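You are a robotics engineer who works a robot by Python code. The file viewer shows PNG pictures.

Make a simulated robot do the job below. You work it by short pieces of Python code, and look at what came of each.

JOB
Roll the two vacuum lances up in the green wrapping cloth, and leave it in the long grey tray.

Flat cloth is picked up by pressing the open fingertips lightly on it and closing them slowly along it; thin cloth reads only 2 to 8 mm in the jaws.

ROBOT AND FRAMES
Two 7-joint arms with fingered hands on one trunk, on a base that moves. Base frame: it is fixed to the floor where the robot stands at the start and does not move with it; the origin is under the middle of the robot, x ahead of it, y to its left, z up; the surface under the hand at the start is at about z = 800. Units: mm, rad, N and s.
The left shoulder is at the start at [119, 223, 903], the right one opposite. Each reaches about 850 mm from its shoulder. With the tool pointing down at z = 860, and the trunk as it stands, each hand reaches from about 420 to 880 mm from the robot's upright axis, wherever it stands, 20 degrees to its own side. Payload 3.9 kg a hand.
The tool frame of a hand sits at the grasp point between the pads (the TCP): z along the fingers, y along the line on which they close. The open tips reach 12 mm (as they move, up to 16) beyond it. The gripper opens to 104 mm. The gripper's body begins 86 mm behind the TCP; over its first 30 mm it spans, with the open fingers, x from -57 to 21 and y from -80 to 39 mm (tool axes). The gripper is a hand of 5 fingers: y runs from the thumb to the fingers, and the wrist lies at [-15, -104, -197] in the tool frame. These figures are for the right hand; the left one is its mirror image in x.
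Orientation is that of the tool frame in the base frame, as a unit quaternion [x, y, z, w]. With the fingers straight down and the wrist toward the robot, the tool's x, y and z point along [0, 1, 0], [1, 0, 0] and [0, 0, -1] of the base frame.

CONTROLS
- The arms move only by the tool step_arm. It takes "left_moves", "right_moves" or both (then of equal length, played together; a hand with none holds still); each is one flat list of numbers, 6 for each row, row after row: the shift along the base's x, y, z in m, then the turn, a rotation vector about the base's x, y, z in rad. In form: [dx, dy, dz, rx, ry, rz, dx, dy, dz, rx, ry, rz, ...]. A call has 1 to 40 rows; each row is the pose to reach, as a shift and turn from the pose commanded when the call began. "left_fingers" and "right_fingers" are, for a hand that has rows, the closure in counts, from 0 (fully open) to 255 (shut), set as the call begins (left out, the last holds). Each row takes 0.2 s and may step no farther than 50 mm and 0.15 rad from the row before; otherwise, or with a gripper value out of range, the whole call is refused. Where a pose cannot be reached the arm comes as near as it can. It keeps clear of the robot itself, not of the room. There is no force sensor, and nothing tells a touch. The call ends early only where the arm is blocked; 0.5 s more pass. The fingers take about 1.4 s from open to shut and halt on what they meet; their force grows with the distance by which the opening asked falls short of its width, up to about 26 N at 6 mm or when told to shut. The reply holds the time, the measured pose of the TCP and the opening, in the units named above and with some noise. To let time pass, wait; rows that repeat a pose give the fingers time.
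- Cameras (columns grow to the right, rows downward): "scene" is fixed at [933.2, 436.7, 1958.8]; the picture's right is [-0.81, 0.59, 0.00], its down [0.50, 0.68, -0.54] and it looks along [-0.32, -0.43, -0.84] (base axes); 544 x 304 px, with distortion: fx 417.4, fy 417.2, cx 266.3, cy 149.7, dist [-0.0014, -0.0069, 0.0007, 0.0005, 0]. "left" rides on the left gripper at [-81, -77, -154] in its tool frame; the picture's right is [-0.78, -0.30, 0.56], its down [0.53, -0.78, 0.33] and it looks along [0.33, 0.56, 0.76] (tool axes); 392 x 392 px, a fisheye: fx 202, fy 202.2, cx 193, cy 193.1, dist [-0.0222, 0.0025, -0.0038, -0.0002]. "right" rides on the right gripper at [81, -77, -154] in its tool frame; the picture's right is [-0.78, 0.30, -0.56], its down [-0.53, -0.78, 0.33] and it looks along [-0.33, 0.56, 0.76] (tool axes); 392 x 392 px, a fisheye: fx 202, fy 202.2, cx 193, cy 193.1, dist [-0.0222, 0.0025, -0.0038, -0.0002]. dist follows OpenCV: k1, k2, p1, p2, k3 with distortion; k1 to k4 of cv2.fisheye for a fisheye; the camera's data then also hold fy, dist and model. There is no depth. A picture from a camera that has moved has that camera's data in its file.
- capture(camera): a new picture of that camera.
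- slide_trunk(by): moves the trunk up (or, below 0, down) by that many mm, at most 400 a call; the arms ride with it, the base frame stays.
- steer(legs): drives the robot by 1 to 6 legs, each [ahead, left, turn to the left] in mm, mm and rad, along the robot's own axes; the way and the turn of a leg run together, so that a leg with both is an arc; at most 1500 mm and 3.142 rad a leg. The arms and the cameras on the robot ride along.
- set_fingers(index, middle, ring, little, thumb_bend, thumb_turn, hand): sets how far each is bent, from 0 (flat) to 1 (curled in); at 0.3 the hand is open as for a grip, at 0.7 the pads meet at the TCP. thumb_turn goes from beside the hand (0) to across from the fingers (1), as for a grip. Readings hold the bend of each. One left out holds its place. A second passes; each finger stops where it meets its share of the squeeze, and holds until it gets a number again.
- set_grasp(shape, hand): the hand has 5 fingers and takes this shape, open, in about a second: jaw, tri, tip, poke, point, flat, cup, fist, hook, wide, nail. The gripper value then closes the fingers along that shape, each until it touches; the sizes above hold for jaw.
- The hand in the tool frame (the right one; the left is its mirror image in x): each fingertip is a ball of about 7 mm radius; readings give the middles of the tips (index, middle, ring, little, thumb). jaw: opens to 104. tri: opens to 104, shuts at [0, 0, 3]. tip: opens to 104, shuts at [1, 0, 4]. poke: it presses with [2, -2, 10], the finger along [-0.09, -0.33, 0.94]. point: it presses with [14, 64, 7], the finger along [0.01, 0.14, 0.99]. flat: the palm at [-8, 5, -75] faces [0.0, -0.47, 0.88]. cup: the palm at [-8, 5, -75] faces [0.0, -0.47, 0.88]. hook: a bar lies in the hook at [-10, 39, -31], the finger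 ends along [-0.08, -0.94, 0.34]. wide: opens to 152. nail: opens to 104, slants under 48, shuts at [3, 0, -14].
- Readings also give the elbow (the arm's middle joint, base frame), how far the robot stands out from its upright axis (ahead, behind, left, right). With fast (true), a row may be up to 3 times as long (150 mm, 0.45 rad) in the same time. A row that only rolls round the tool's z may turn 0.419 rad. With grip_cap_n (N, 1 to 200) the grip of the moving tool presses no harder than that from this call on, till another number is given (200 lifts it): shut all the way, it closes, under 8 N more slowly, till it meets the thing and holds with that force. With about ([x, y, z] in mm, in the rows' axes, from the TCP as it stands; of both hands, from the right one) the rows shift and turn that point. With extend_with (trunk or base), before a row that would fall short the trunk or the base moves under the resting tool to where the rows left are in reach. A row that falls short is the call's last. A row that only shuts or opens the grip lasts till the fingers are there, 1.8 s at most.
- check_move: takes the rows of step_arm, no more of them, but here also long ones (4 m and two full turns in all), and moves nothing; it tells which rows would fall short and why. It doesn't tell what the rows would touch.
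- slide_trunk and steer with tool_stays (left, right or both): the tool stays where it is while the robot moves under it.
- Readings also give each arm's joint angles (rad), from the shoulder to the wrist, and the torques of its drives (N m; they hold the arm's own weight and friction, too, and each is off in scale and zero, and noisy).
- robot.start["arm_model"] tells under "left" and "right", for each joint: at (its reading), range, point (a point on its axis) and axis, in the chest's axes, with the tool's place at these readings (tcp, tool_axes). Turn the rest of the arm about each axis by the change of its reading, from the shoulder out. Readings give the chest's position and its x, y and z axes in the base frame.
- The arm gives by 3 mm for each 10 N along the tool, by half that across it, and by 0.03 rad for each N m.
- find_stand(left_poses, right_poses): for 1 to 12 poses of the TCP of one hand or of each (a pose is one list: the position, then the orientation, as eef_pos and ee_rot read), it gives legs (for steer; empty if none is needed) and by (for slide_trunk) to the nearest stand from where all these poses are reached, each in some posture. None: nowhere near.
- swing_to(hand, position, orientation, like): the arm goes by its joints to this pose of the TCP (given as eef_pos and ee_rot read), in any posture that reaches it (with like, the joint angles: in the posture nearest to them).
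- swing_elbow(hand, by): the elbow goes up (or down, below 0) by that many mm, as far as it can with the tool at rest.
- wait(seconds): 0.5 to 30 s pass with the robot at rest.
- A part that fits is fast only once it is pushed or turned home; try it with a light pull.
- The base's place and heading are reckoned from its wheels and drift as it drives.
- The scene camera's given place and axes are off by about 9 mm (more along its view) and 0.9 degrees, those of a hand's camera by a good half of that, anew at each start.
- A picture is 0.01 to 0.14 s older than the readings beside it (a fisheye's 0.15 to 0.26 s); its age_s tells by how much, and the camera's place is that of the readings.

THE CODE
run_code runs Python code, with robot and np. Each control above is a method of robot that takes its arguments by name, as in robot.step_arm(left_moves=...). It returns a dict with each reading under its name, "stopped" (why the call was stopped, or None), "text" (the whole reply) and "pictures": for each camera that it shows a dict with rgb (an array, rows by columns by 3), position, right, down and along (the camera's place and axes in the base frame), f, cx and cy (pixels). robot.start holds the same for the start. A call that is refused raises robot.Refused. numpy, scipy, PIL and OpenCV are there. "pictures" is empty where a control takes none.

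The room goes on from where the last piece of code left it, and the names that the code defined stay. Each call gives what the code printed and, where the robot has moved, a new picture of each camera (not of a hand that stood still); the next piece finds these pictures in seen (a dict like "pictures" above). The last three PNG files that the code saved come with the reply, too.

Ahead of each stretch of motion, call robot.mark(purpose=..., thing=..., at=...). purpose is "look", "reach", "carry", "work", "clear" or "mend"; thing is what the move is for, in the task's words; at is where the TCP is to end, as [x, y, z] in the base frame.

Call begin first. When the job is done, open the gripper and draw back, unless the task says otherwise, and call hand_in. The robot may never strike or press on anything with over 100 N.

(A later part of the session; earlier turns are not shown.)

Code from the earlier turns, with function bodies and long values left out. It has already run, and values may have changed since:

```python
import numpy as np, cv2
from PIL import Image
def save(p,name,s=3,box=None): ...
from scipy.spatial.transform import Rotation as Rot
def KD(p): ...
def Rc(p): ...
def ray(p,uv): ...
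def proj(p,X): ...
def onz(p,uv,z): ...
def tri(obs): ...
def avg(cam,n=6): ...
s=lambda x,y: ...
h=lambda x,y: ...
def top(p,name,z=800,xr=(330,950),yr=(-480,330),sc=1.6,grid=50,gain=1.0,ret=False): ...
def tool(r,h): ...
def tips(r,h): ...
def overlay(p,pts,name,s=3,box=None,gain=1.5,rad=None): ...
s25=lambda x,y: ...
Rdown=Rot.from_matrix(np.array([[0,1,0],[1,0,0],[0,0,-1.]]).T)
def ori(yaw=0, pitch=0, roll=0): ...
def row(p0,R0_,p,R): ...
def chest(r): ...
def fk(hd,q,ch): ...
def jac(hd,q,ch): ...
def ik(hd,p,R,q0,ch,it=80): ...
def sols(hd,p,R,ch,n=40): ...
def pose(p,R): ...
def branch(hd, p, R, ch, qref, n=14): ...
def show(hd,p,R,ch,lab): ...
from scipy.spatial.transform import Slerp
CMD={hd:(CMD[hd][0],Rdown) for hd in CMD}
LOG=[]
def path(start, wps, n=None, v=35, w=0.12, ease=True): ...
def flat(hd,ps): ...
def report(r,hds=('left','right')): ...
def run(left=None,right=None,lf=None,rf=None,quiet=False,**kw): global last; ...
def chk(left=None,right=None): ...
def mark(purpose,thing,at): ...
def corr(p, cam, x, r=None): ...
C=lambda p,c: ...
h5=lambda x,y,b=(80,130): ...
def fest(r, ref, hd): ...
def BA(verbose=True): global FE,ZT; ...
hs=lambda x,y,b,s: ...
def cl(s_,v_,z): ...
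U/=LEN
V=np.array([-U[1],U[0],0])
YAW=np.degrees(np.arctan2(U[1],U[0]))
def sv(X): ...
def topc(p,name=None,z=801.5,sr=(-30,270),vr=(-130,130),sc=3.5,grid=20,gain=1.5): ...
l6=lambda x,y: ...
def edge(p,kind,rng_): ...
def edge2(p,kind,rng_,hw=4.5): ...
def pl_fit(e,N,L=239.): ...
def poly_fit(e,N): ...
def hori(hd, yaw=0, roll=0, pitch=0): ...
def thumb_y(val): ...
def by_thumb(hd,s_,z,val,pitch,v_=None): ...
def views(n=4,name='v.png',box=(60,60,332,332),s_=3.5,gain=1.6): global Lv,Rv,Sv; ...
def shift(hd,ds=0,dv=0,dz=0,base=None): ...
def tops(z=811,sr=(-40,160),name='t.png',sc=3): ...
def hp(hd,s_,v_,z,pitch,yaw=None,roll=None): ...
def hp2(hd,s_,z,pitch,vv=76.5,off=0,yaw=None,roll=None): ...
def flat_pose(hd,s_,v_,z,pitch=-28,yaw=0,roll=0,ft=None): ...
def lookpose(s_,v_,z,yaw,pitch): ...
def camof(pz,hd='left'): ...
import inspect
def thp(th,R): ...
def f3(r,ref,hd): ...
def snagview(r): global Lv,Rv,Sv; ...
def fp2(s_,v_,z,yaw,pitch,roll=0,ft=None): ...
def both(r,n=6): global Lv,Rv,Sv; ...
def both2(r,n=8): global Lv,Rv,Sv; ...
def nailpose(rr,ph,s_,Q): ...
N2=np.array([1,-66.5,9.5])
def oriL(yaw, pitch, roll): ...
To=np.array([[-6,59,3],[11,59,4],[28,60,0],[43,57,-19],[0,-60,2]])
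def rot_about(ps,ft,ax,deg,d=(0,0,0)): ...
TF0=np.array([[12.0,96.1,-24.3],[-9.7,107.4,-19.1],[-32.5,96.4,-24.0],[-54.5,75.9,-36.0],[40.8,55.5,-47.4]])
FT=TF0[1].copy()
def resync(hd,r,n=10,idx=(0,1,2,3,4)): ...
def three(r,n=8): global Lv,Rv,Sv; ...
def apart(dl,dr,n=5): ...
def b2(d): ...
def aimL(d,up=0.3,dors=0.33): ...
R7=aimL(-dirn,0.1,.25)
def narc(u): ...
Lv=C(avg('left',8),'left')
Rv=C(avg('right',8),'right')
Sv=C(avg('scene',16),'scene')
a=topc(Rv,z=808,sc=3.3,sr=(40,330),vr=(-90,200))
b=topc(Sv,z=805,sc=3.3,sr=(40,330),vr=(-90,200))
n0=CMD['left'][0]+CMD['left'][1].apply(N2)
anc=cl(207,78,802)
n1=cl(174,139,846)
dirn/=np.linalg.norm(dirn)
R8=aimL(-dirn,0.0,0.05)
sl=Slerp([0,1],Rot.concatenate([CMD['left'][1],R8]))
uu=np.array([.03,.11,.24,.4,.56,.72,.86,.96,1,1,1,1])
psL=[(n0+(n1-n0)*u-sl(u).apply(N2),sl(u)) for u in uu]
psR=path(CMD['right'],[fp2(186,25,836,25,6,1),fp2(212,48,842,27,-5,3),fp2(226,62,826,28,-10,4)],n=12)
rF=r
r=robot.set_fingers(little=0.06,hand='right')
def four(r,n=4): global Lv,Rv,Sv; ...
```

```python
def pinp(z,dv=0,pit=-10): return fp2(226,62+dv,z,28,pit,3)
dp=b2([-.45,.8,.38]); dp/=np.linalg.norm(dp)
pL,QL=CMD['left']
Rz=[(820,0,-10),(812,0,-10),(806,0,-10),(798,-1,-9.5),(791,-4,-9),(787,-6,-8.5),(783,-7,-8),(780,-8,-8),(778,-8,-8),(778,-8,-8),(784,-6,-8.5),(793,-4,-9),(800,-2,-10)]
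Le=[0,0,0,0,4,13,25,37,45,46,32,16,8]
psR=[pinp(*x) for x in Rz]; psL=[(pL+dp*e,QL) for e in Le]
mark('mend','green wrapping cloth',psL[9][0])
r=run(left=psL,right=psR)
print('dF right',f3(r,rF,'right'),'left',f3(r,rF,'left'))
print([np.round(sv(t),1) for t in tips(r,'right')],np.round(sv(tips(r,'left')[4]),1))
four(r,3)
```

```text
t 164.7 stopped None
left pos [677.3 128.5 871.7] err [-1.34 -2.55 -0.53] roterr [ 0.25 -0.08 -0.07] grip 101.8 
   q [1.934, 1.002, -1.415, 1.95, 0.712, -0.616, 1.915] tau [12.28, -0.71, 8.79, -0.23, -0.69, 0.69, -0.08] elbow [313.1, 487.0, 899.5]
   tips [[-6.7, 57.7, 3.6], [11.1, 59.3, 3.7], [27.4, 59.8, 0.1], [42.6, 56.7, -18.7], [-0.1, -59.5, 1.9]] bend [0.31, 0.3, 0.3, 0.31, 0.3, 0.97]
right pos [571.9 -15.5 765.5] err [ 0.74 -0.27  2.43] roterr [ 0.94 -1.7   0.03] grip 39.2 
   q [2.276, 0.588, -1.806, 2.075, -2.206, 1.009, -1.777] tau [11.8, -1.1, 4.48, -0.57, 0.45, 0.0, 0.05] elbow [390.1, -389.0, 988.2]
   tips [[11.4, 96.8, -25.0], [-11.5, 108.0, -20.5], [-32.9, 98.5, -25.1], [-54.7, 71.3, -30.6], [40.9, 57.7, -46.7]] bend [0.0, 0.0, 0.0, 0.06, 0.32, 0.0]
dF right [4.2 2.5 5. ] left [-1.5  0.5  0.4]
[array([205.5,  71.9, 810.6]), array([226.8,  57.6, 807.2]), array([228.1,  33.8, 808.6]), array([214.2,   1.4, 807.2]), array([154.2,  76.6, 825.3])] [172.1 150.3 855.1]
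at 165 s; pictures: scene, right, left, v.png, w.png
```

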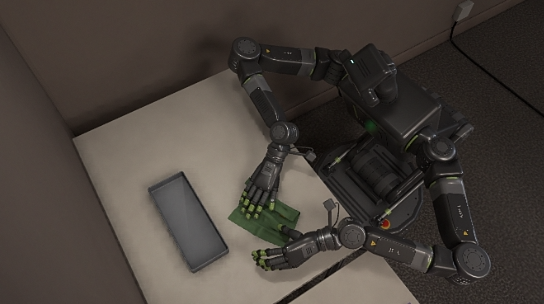

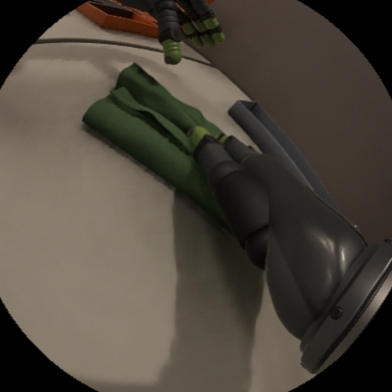

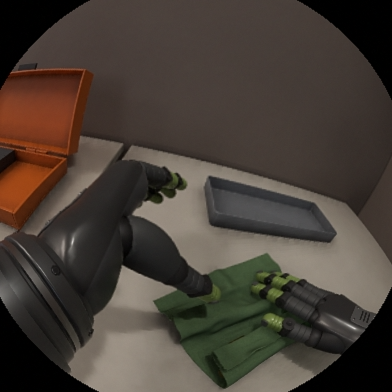

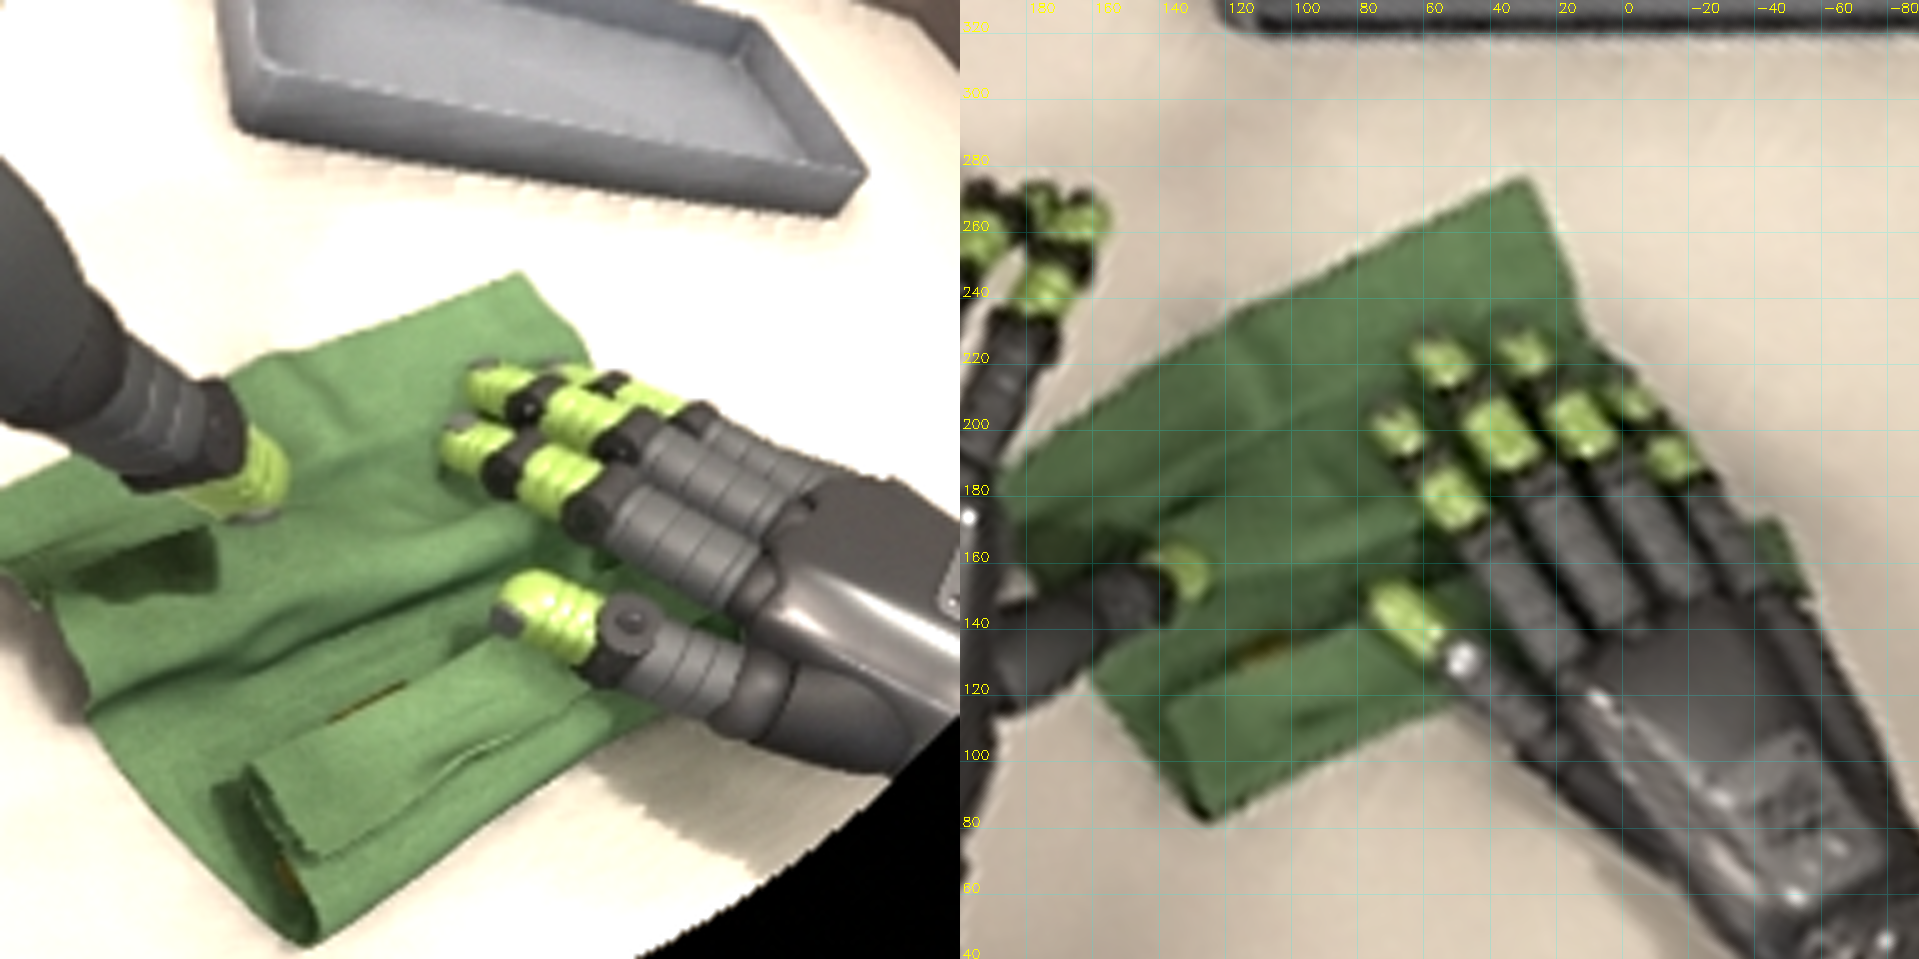

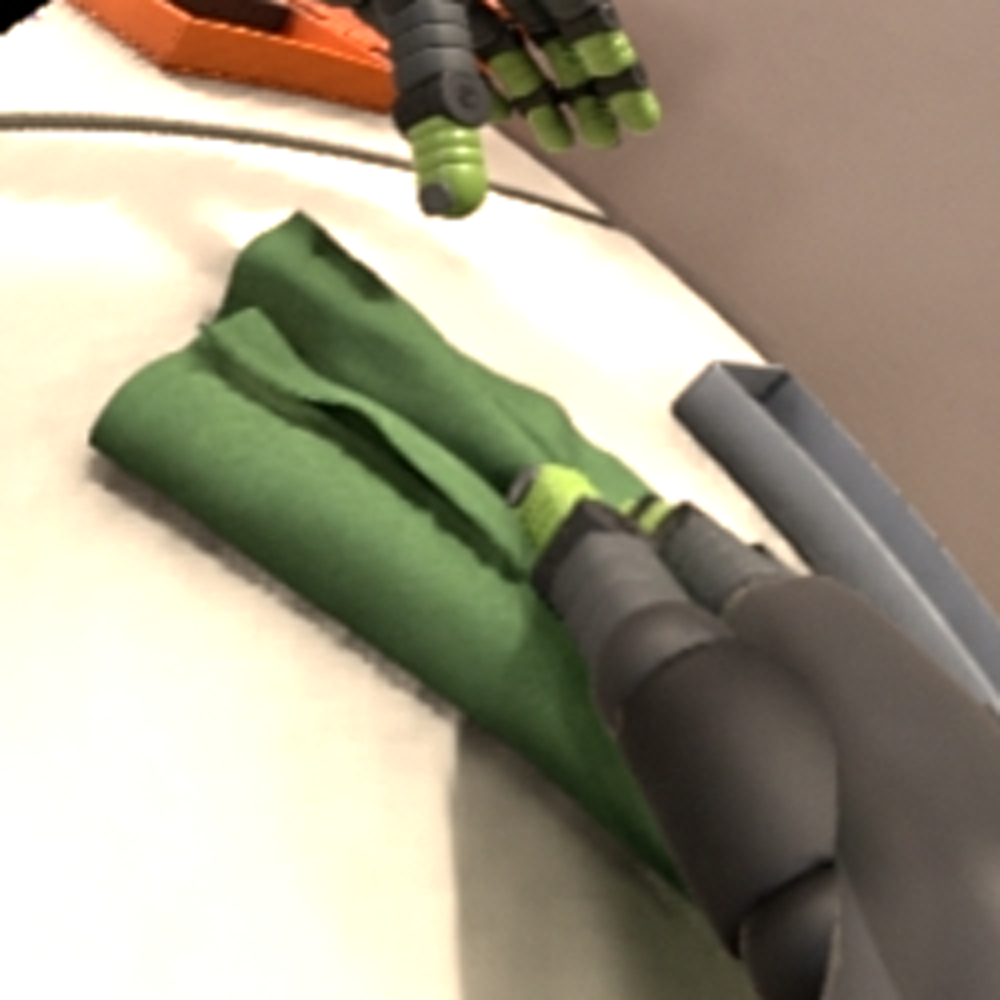

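```python
psR=path(CMD['right'],[fp2(226,60,815,28,-10,3),fp2(224,58,838,28,-9,2)],n=6)
mark('clear','green wrapping cloth',psR[-1][0])
r=run(right=psR)
print([np.round(sv(t),1) for t in tips(r,'right')])
four(r,6)
```

```text
t 166.4 stopped None
right pos [569.9 -16.5 801. ] err [ 1.32  1.1  -1.68] roterr [ 1.23 -0.42 -0.31] grip 39.2 
   q [2.356, 0.586, -1.761, 2.049, -2.039, 1.051, -1.855] tau [14.66, -1.14, 7.44, -1.75, -0.7, -0.34, -0.01] elbow [383.2, -389.0, 1008.5]
   tips [[11.4, 96.8, -25.0], [-10.3, 105.8, -20.0], [-33.0, 97.8, -24.2], [-54.8, 68.6, -28.8], [40.9, 57.7, -46.7]] bend [0.0, 0.0, 0.0, 0.1, 0.32, 0.0]
[array([205.3,  70.9, 842.8]), array([224. ,  56.5, 838.3]), array([227.1,  32.3, 839.9]), array([211.3,  -0.8, 838.3]), array([154.5,  76.4, 858.9])]
at 166 s; pictures: scene, right, v.png, w.png
```

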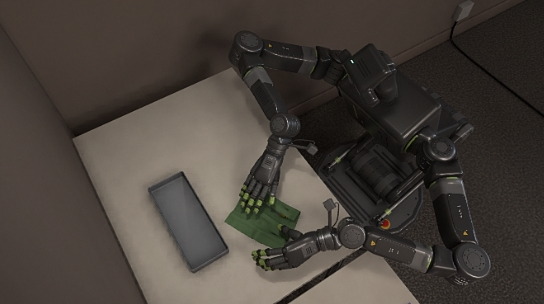

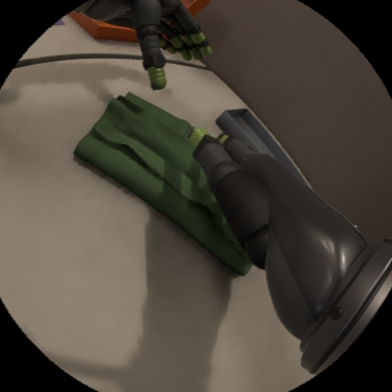

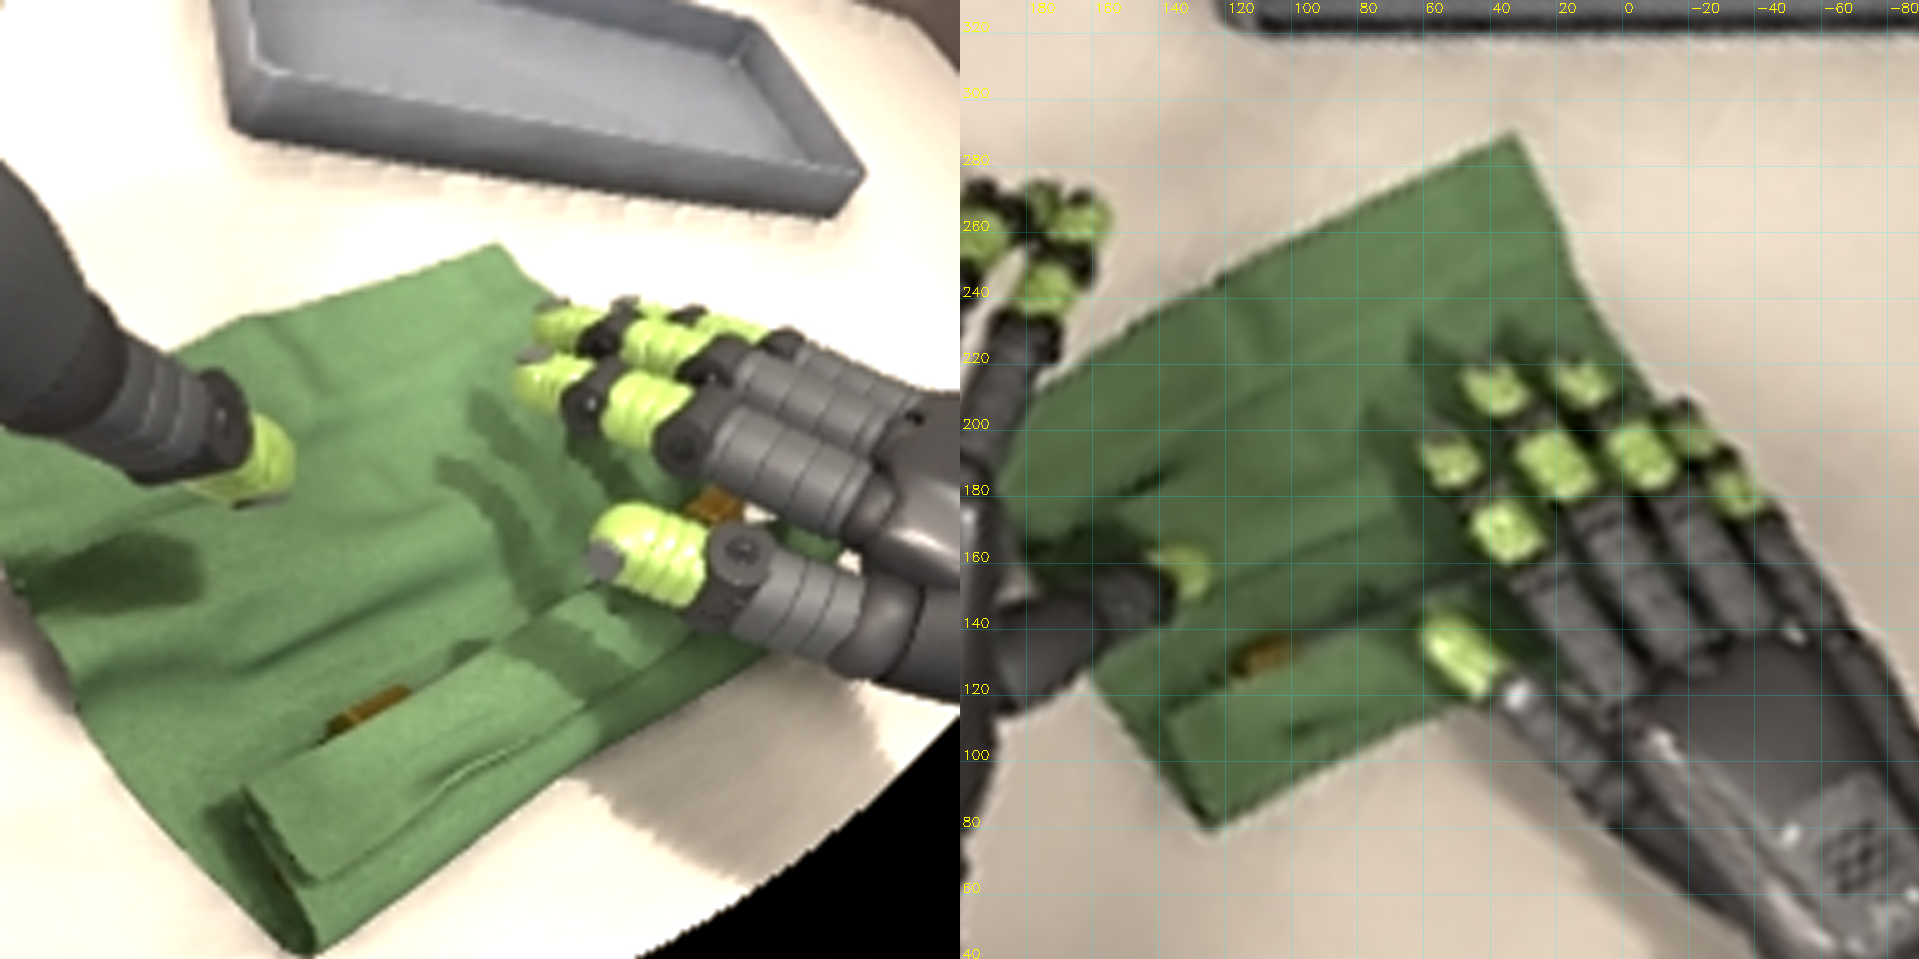

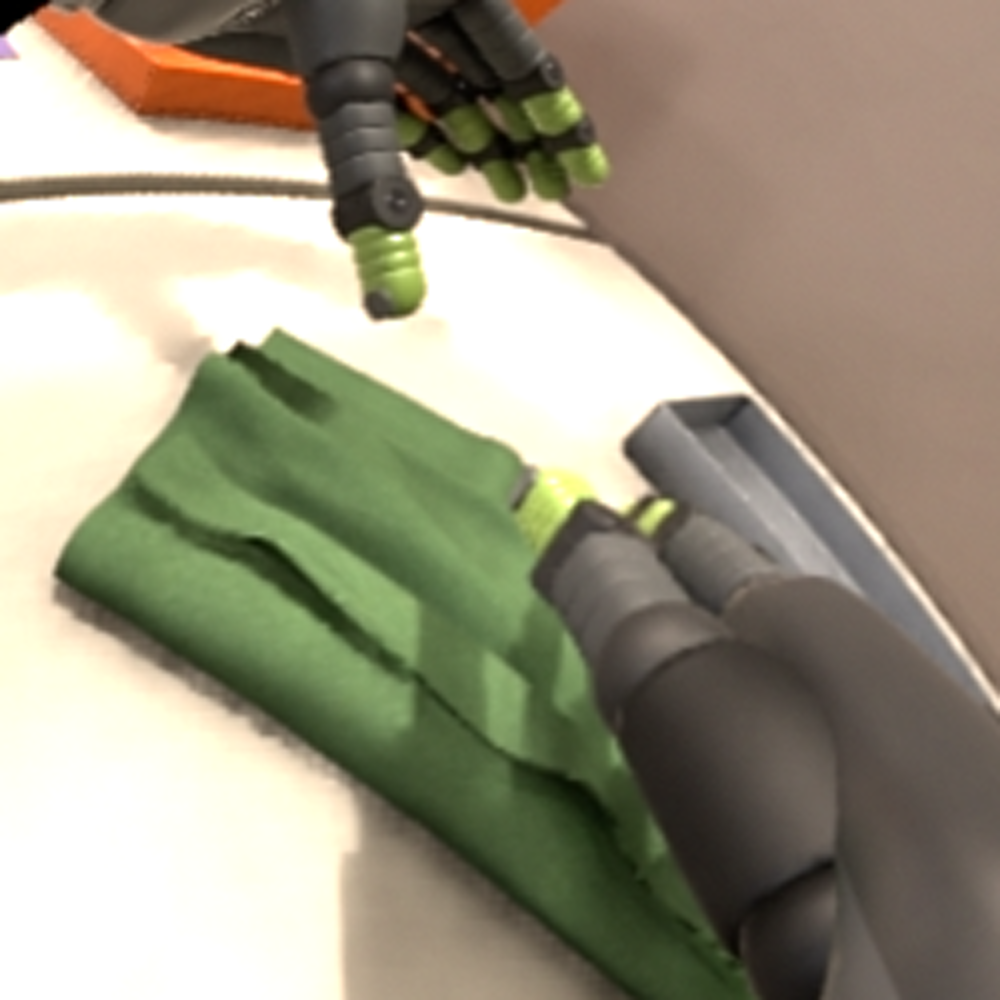

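```python
Lv=C(avg('left',16),'left');Rv=C(avg('right',16),'right');Sv=C(avg('scene',24),'scene')
Image.fromarray(overlay(Lv,None,None,7,(145,235,345,392),gain=2.0)).save('v.png')
a=topc(Lv,z=810,sc=3.2,sr=(50,310),vr=(-80,220)); b=topc(Sv,z=810,sc=3.2,sr=(50,310),vr=(-80,220))
c=topc(Rv,z=810,sc=3.2,sr=(50,310),vr=(-80,220),gain=2)
Image.fromarray(np.vstack([np.hstack([a,b]),np.hstack([c,c*0])])).save('t.png')
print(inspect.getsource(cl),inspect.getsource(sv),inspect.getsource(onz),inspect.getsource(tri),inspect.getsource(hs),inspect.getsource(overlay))
```

```text
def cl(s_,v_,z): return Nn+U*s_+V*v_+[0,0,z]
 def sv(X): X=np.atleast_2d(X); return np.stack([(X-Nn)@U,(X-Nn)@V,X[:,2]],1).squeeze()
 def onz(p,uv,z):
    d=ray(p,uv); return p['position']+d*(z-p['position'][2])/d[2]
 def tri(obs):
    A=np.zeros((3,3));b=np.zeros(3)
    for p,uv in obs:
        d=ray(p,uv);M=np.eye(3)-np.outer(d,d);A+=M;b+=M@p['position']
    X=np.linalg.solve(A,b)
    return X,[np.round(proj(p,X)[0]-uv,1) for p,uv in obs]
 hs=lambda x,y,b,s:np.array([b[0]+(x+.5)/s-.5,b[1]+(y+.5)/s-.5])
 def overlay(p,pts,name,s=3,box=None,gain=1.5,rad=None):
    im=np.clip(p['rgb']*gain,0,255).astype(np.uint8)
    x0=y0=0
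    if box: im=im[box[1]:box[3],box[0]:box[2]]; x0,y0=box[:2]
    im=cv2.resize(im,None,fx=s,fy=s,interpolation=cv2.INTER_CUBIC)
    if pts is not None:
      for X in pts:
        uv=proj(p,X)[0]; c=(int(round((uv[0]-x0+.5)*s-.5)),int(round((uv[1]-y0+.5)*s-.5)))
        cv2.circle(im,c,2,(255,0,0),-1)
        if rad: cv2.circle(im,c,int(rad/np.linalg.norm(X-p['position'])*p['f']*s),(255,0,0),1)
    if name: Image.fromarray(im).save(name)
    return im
at 166 s; pictures: v.png, t.png
```

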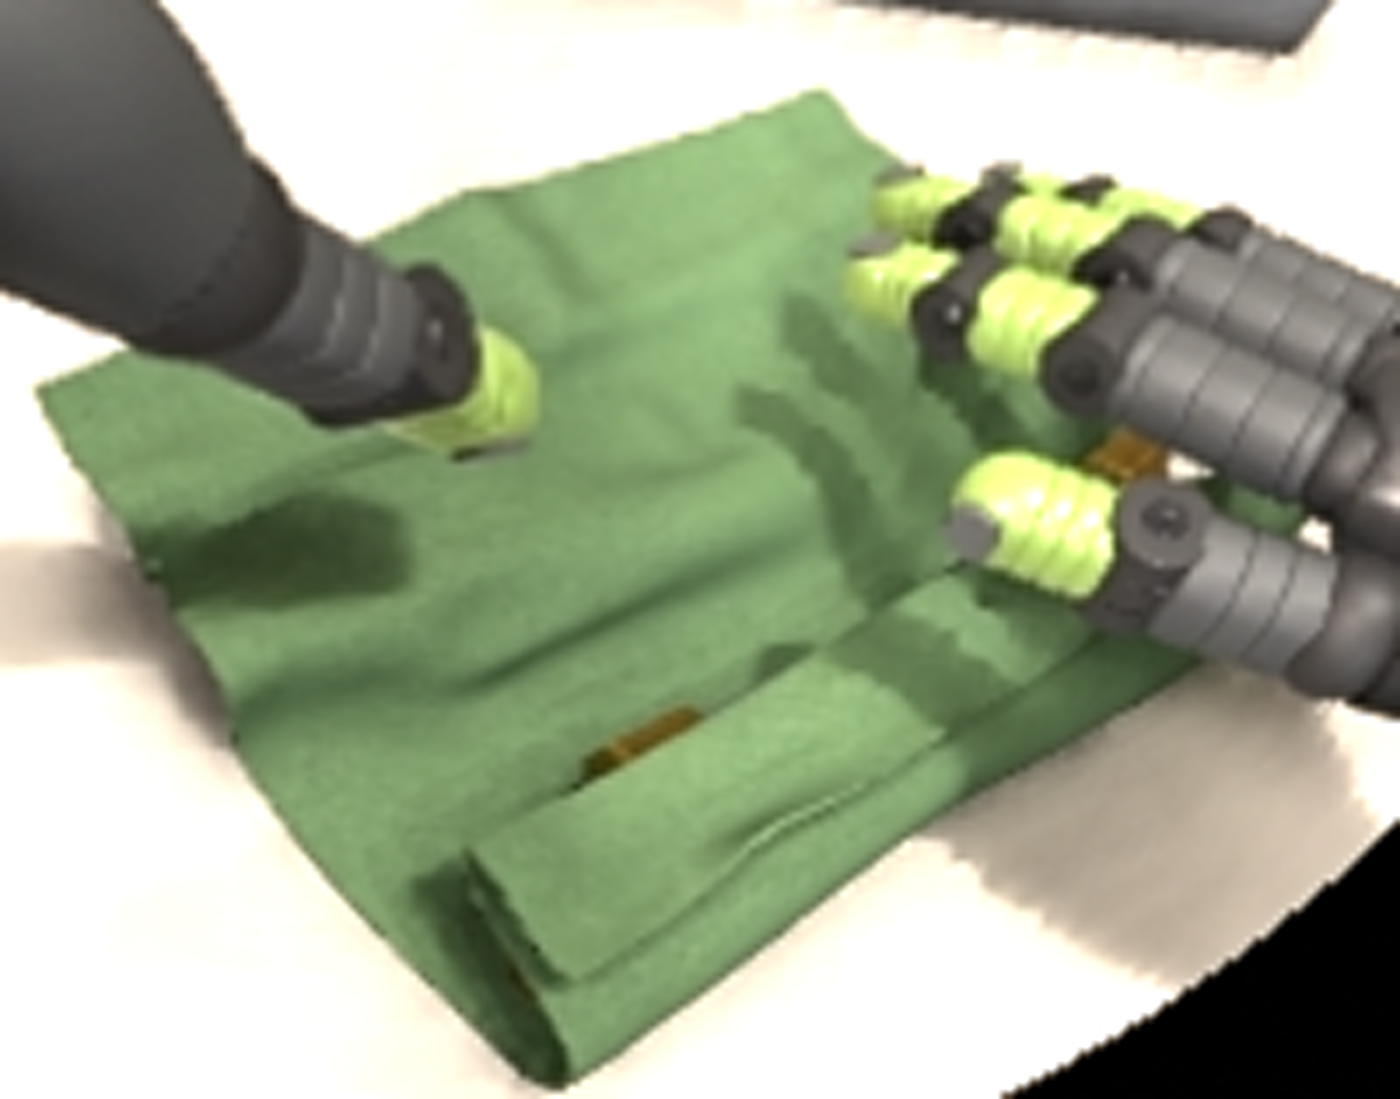

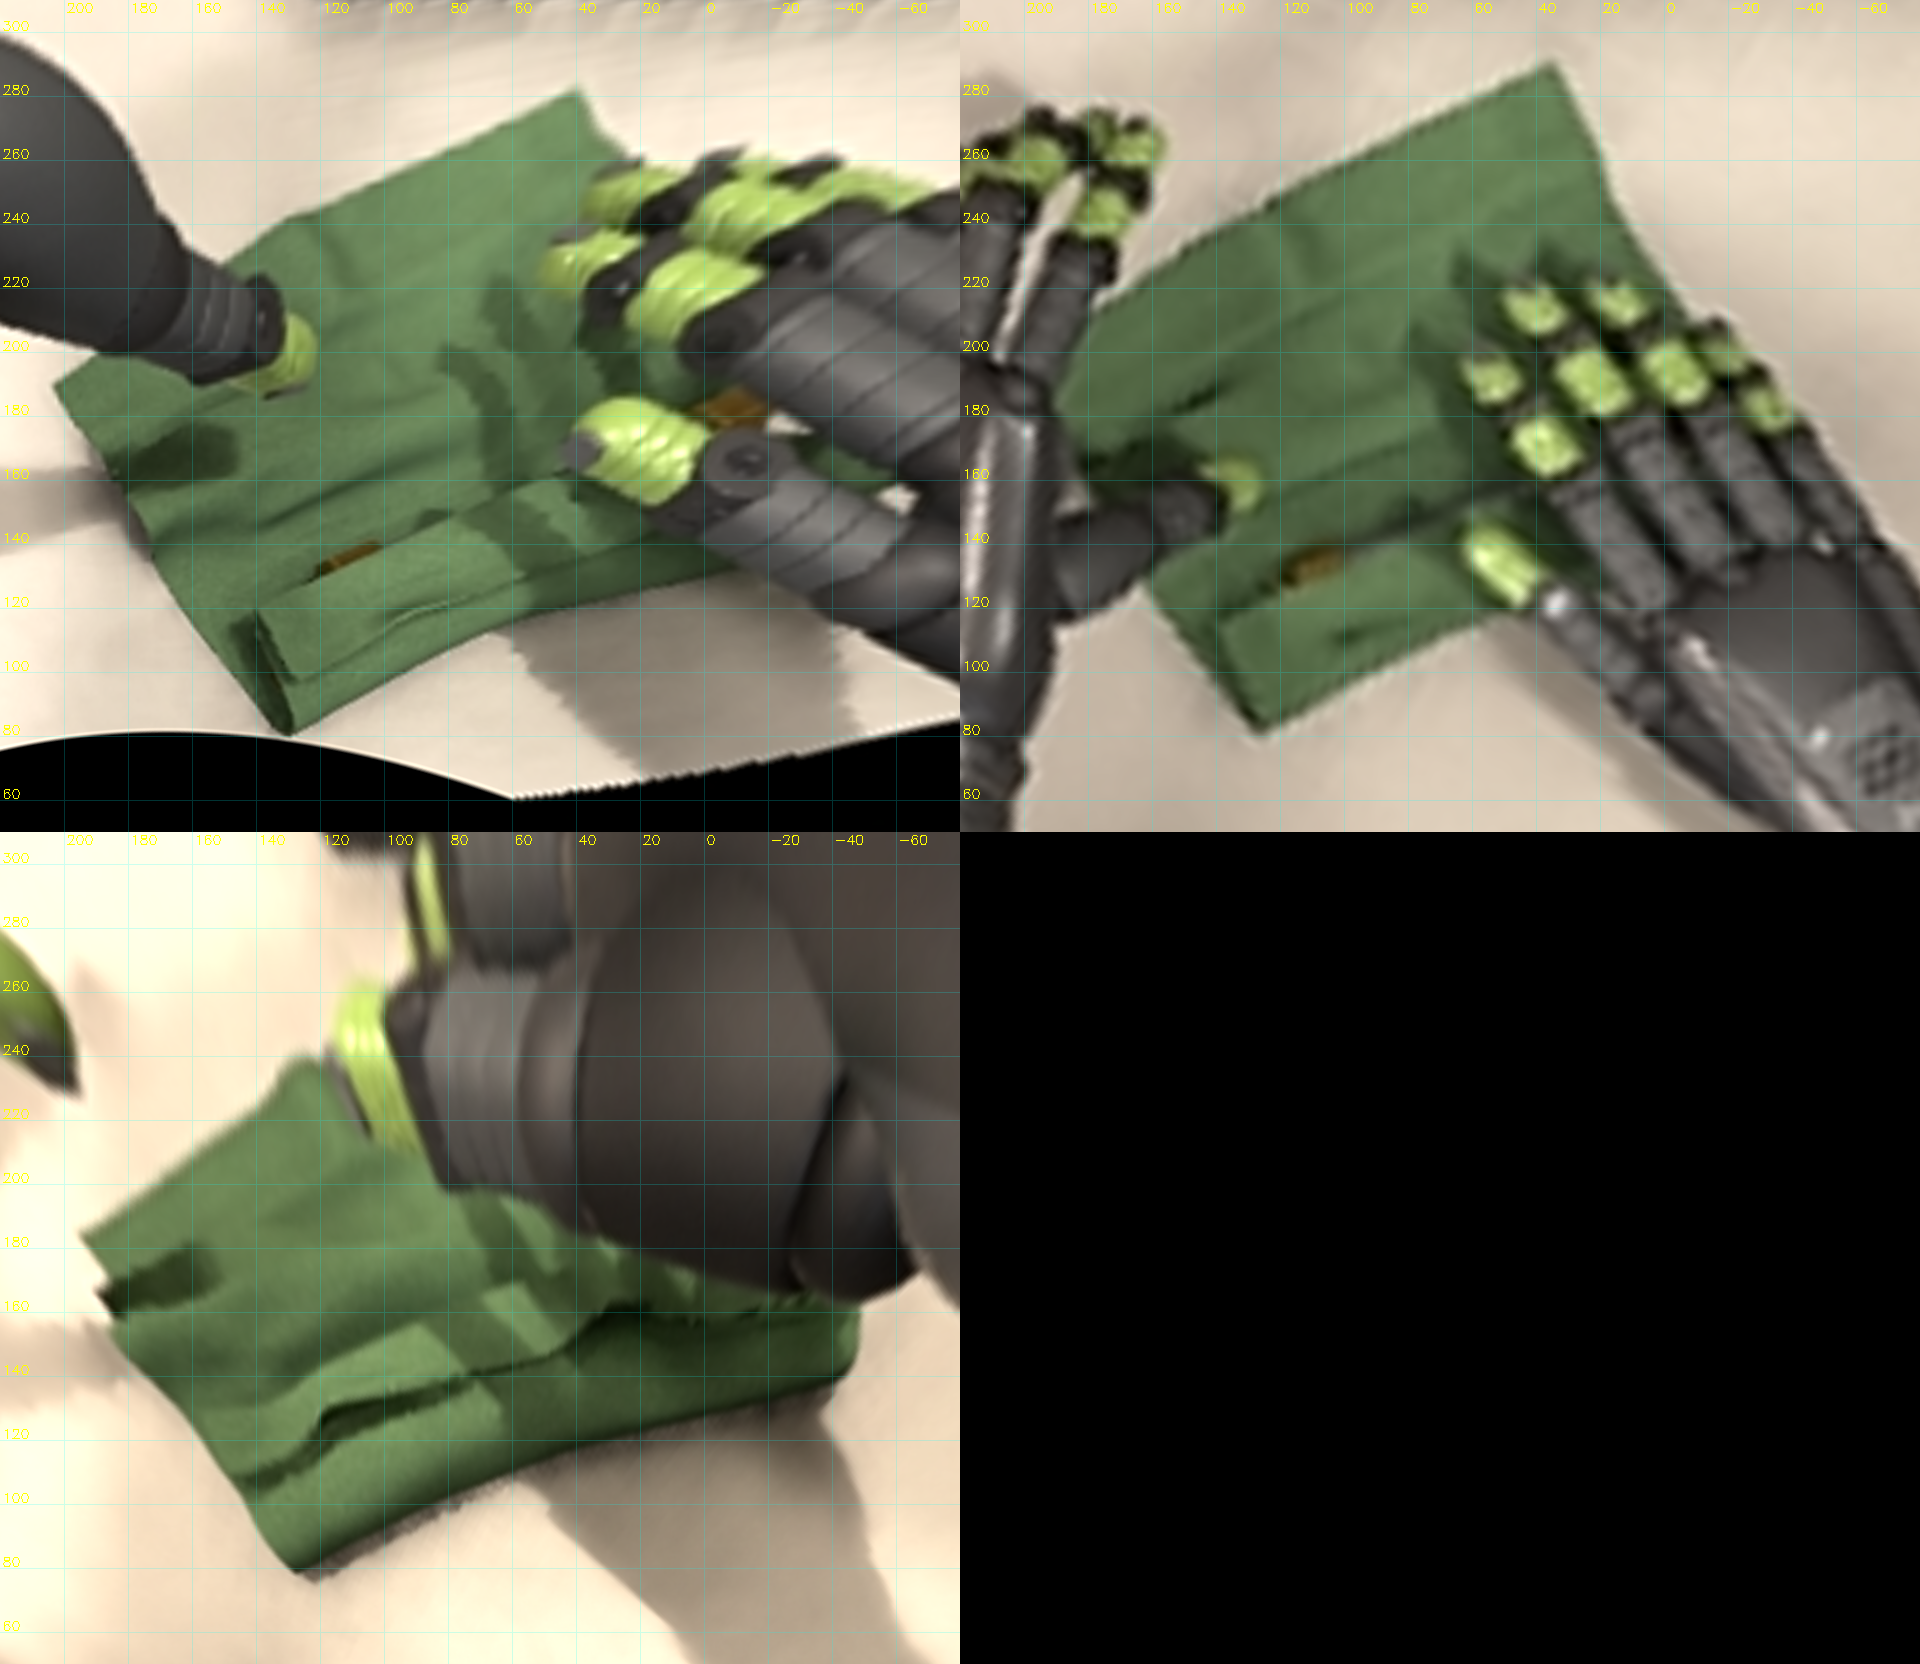

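```python
V1=(dict(Lv),tool(r,'right'),dict(Sv))
PSI=22.5
U2=Rot.from_euler('z',PSI,degrees=True).apply(U); V2=Rot.from_euler('z',PSI,degrees=True).apply(V)
O2=cl(153.5,50,0)   # centre of lance A now
def c2(a,b,z): return O2+U2*a+V2*b+[0,0,z]
def s2(X): X=np.atleast_2d(X); return np.stack([(X-O2)@U2,(X-O2)@V2,X[:,2]],1).squeeze()
def top2(p,z=810,ar=(-80,160),br=(-130,150),sc=3.4,gain=1.7,grid=20):
    W=int((br[1]-br[0])*sc);H=int((ar[1]-ar[0])*sc)
    vv,ss=np.meshgrid(br[1]-np.arange(W)/sc,ar[1]-np.arange(H)/sc)
    X=O2+ss.reshape(-1,1)*U2+vv.reshape(-1,1)*V2+[0,0,z]
    uv=proj(p,X).astype(np.float32).reshape(H,W,2)
    im=np.clip(cv2.remap(p['rgb'].astype(np.float32),uv[...,0],uv[...,1],cv2.INTER_CUBIC)*gain,0,255).astype(np.uint8)
    ov=im.copy()
    for x in range(int(np.ceil(ar[0]/grid))*grid,ar[1],grid):
        r_=int(round((ar[1]-x)*sc)); cv2.line(ov,(0,r_),(W,r_),(0,255,255),1)
        for q in(im,ov):cv2.putText(q,str(x),(2,r_-2),0,0.5,(255,0,0),1)
    for y in range(int(np.ceil(br[0]/grid))*grid,br[1],grid):
        c_=int(round((br[1]-y)*sc)); cv2.line(ov,(c_,0),(c_,H),(0,255,255),1)
        for q in(im,ov):cv2.putText(q,str(y),(c_+2,14),0,0.5,(255,0,0),1)
    return cv2.addWeighted(im,0.8,ov,0.2,0)
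Image.fromarray(np.hstack([top2(Lv),top2(Sv,gain=1.4)])).save('t.png')
pl,Ql=tool(r,'left')
camT=dict(pos=Ql.inv().apply(Lv['position']-pl),right=Ql.inv().apply(Lv['right']),down=Ql.inv().apply(Lv['down']),along=Ql.inv().apply(Lv['along']))
def camL(p,Q):
    c=dict(Lv); c['position']=p+Q.apply(camT['pos'])
    for k in('right','down','along'): c[k]=Q.apply(camT[k])
    return c
HB=np.array([[x,y,z] for x in(-24,58) for y,z in((74,11),(40,-60),(-20,-129),(-80,-110))]+[[0,-68,10]],float)
tg=np.array([c2(-35,100,808),c2(10,105,808),c2(70,110,808),c2(20,0,808)])
rng=np.random.default_rng(0); best=[]
pl,Ql=CMD['left']
for i in range(40000):
    Q=Rot.from_rotvec(rng.normal(0,0.45,3))*Ql; cpos=c2(rng.uniform(-30,70),rng.uniform(200,310),rng.uniform(870,960))
    p=cpos-Q.apply(camT['pos']); H=p+Q.apply(HB); h2=s2(H); w=p+Q.apply([15,-104,-197])
    if H[:,2].min()<835 or w[2]<895 or h2[:,1].min()<135: continue
    if w[1]>400 or H[:,1].max()>330: continue
    c=camL(p,Q); uv=proj(c,tg); rad=np.linalg.norm(uv-193,axis=1)
    if rad.max()>185 or not np.all((uv[:,0]>245)|(uv[:,1]>320)): continue
    d=cpos-tg[1]; ang=np.degrees(np.arccos(d@V2/np.linalg.norm(d)))
    best.append((ang+0.08*np.linalg.norm(d)+0.12*np.degrees((Q*Ql.inv()).magnitude())+0.03*np.linalg.norm(p-pl),ang,np.linalg.norm(d),p,Q))
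best.sort(key=lambda x:x[0]); print(len(best))
for b in best[:8]:
    p,Q=b[3:]; q,e,pts=ik('left',p,Q,r['left_joint angles'],chest(r))
    print(np.round(b[:3],1),'tcp',np.round(s2(p)),'turn',round(np.degrees((Q*Ql.inv()).magnitude())),'cam',np.round(s2(camL(p,Q)['position'])),'q',np.round(q,2),round(e,1),np.round(pts[[3,5]]).tolist())
print('now',np.round(s2(pl)),np.round(s2(Lv['position'])))
```

```text
0
now [115.  89. 872.] [   0.  178. 1005.]
at 166 s; pictures: t.png
```

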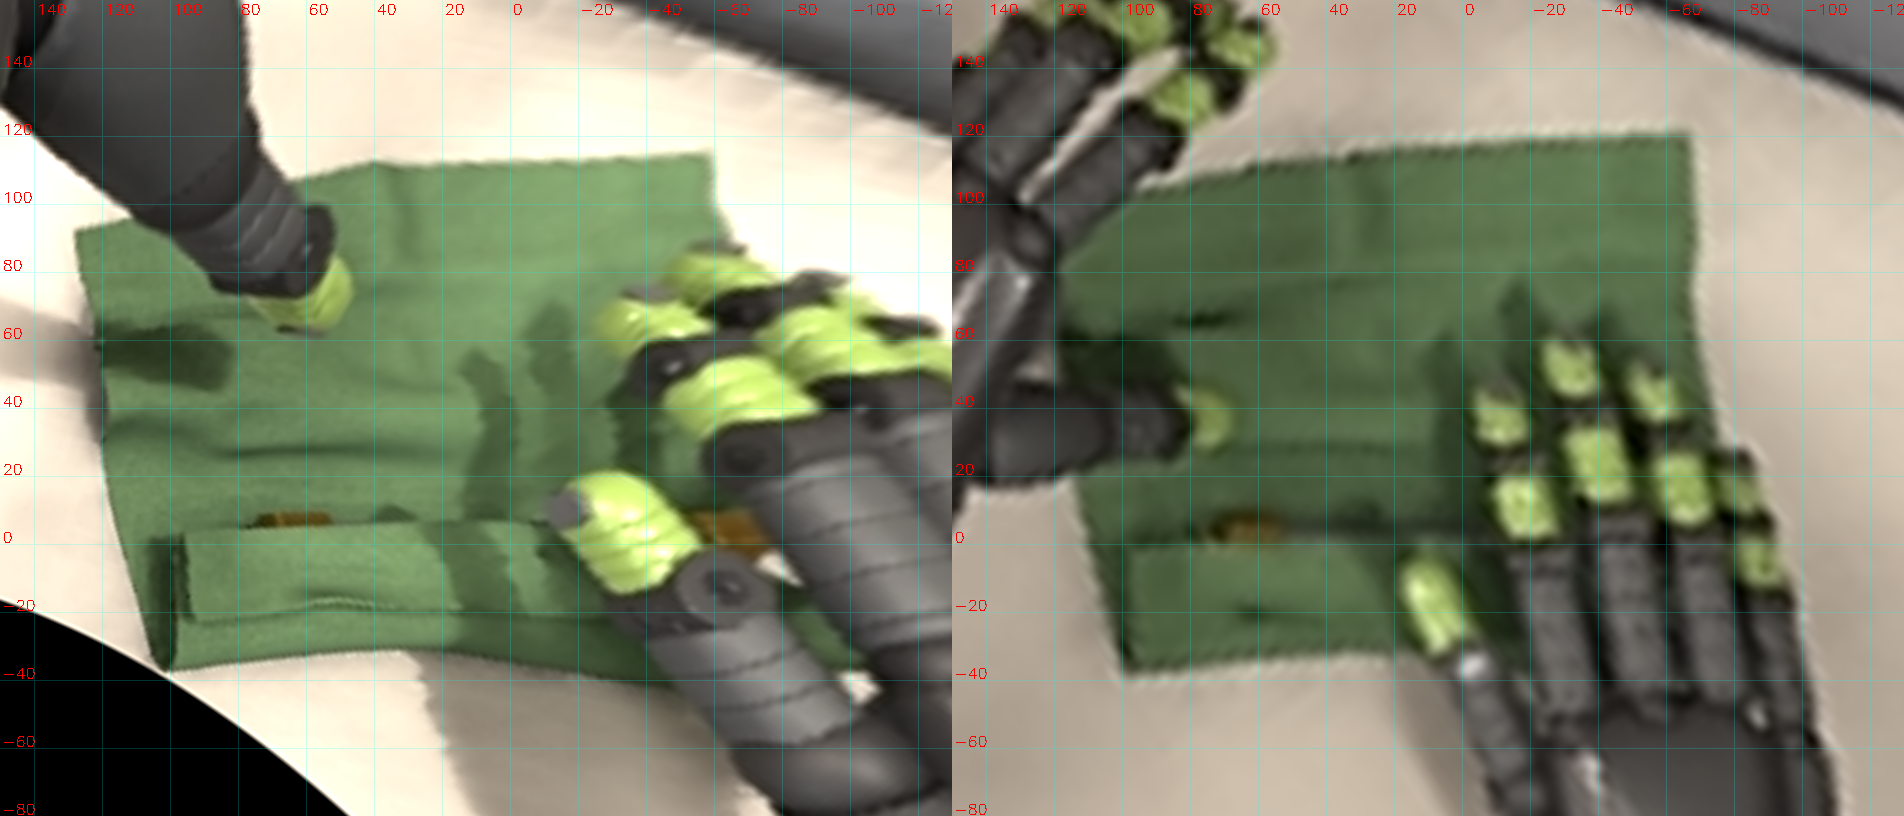

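```python
def fp3(a,b,z,yaw=8,pitch=-27,roll=0):
    R=Rot.from_euler('z',YAW+PSI,degrees=True)*Rot.from_euler('y',pitch,degrees=True)*Rot.from_euler('x',roll,degrees=True)*Rot.from_euler('z',0,degrees=True)*Rdown
    R=Rot.from_euler('z',yaw,degrees=True)*R
    return (c2(a,b,z)-R.apply(FT),R)
psR=path(CMD['right'],[fp3(35,-5,848,7,-20,1),fp3(14,6,841)],n=7)
chk(right=psR+[fp3(a,6,823) for a in(14,40,70,100,130)])
for ps in(psR[-1],fp3(14,6,823),fp3(120,6,823)):
    p,Q=ps; print(np.round(s2(p+Q.apply(TF0))).astype(int).tolist())
    q,e,pts=ik('right',p,Q,r['right_joint angles'],chest(r)); print(np.round(q,2),round(e,1),np.round(pts[3:]).tolist())
```

```text
every row is in reach
right fingertips at the last pose, as now bent (base frame): [[698.0, 71.0, 823.0], [717.0, 55.0, 823.0], [719.0, 32.0, 822.0], [703.0, 0.0, 813.0], [644.0, 78.0, 824.0]]
[[-1, 26, 841], [14, 6, 841], [5, -18, 840], [-15, -43, 842], [-52, 48, 843]]
[ 2.23  0.62 -1.84  2.37 -2.67  1.2  -1.49] 0.0 [[390.0, -395.0, 972.0], [396.0, -299.0, 951.0], [368.0, -101.0, 904.0], [412.0, -79.0, 879.0]]
[[-1, 26, 823], [14, 6, 823], [5, -18, 822], [-15, -43, 824], [-52, 48, 825]]
[ 2.18  0.61 -1.86  2.37 -2.74  1.21 -1.47] 0.0 [[394.0, -394.0, 958.0], [399.0, -298.0, 935.0], [368.0, -101.0, 886.0], [412.0, -79.0, 861.0]]
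[[105, 26, 823], [120, 6, 823], [111, -18, 822], [91, -43, 824], [54, 48, 825]]
[ 2.14  0.49 -1.83  1.97 -2.67  0.97 -1.61] 0.0 [[414.0, -359.0, 950.0], [445.0, -268.0, 931.0], [468.0, -68.0, 886.0], [513.0, -47.0, 861.0]]
at 166 s; pictures: scene
```

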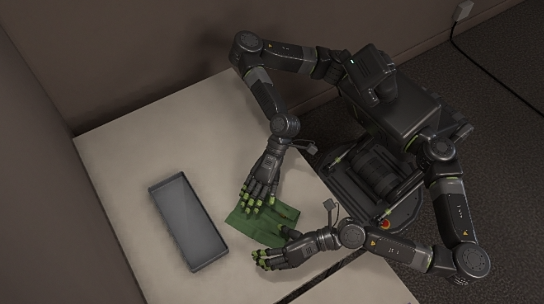

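```python
mark('reach','green wrapping cloth',psR[-1][0])
r=robot.set_fingers(little=0.0,hand='right')
r=run(right=psR); rG=r
print(np.round(s2(tips(r,'right')),1).tolist())
def look2(n=10,ar=(-80,160)):
    global Lv,Rv,Sv
    Lv=C(avg('left',n),'left');Rv=C(avg('right',n),'right');Sv=C(avg('scene',2*n),'scene')
    Image.fromarray(np.hstack([top2(Lv,ar=ar),top2(Sv,gain=1.4,ar=ar)])).save('t.png')
look2()
Image.fromarray(overlay(Lv,None,None,7,(165,245,365,392),gain=2.0)).save('v.png')
Image.fromarray(overlay(Rv,None,None,4,(40,60,310,290),gain=2.3)).save('w.png')
```

```text
t 169.6 stopped None
right pos [524.   -6.7 773.9] err [-1.42  0.98 -1.32] roterr [ 1.19 -0.6  -0.02] grip 39.2 
   q [2.213, 0.62, -1.826, 2.384, -2.698, 1.215, -1.473] tau [13.37, 0.06, 6.43, -0.66, -0.94, -0.09, -0.11] elbow [389.7, -397.4, 965.4]
   tips [[11.4, 96.8, -25.0], [-10.3, 105.8, -20.0], [-33.0, 97.8, -24.2], [-55.1, 76.3, -36.1], [40.9, 57.7, -46.7]] bend [0.0, 0.0, 0.0, 0.0, 0.32, 0.0]
[[-3.1, 25.4, 841.6], [10.1, 5.4, 841.2], [4.3, -18.3, 840.8], [-16.9, -43.7, 840.9], [-51.5, 48.4, 842.8]]
at 170 s; pictures: scene, right, t.png, v.png, w.png
```

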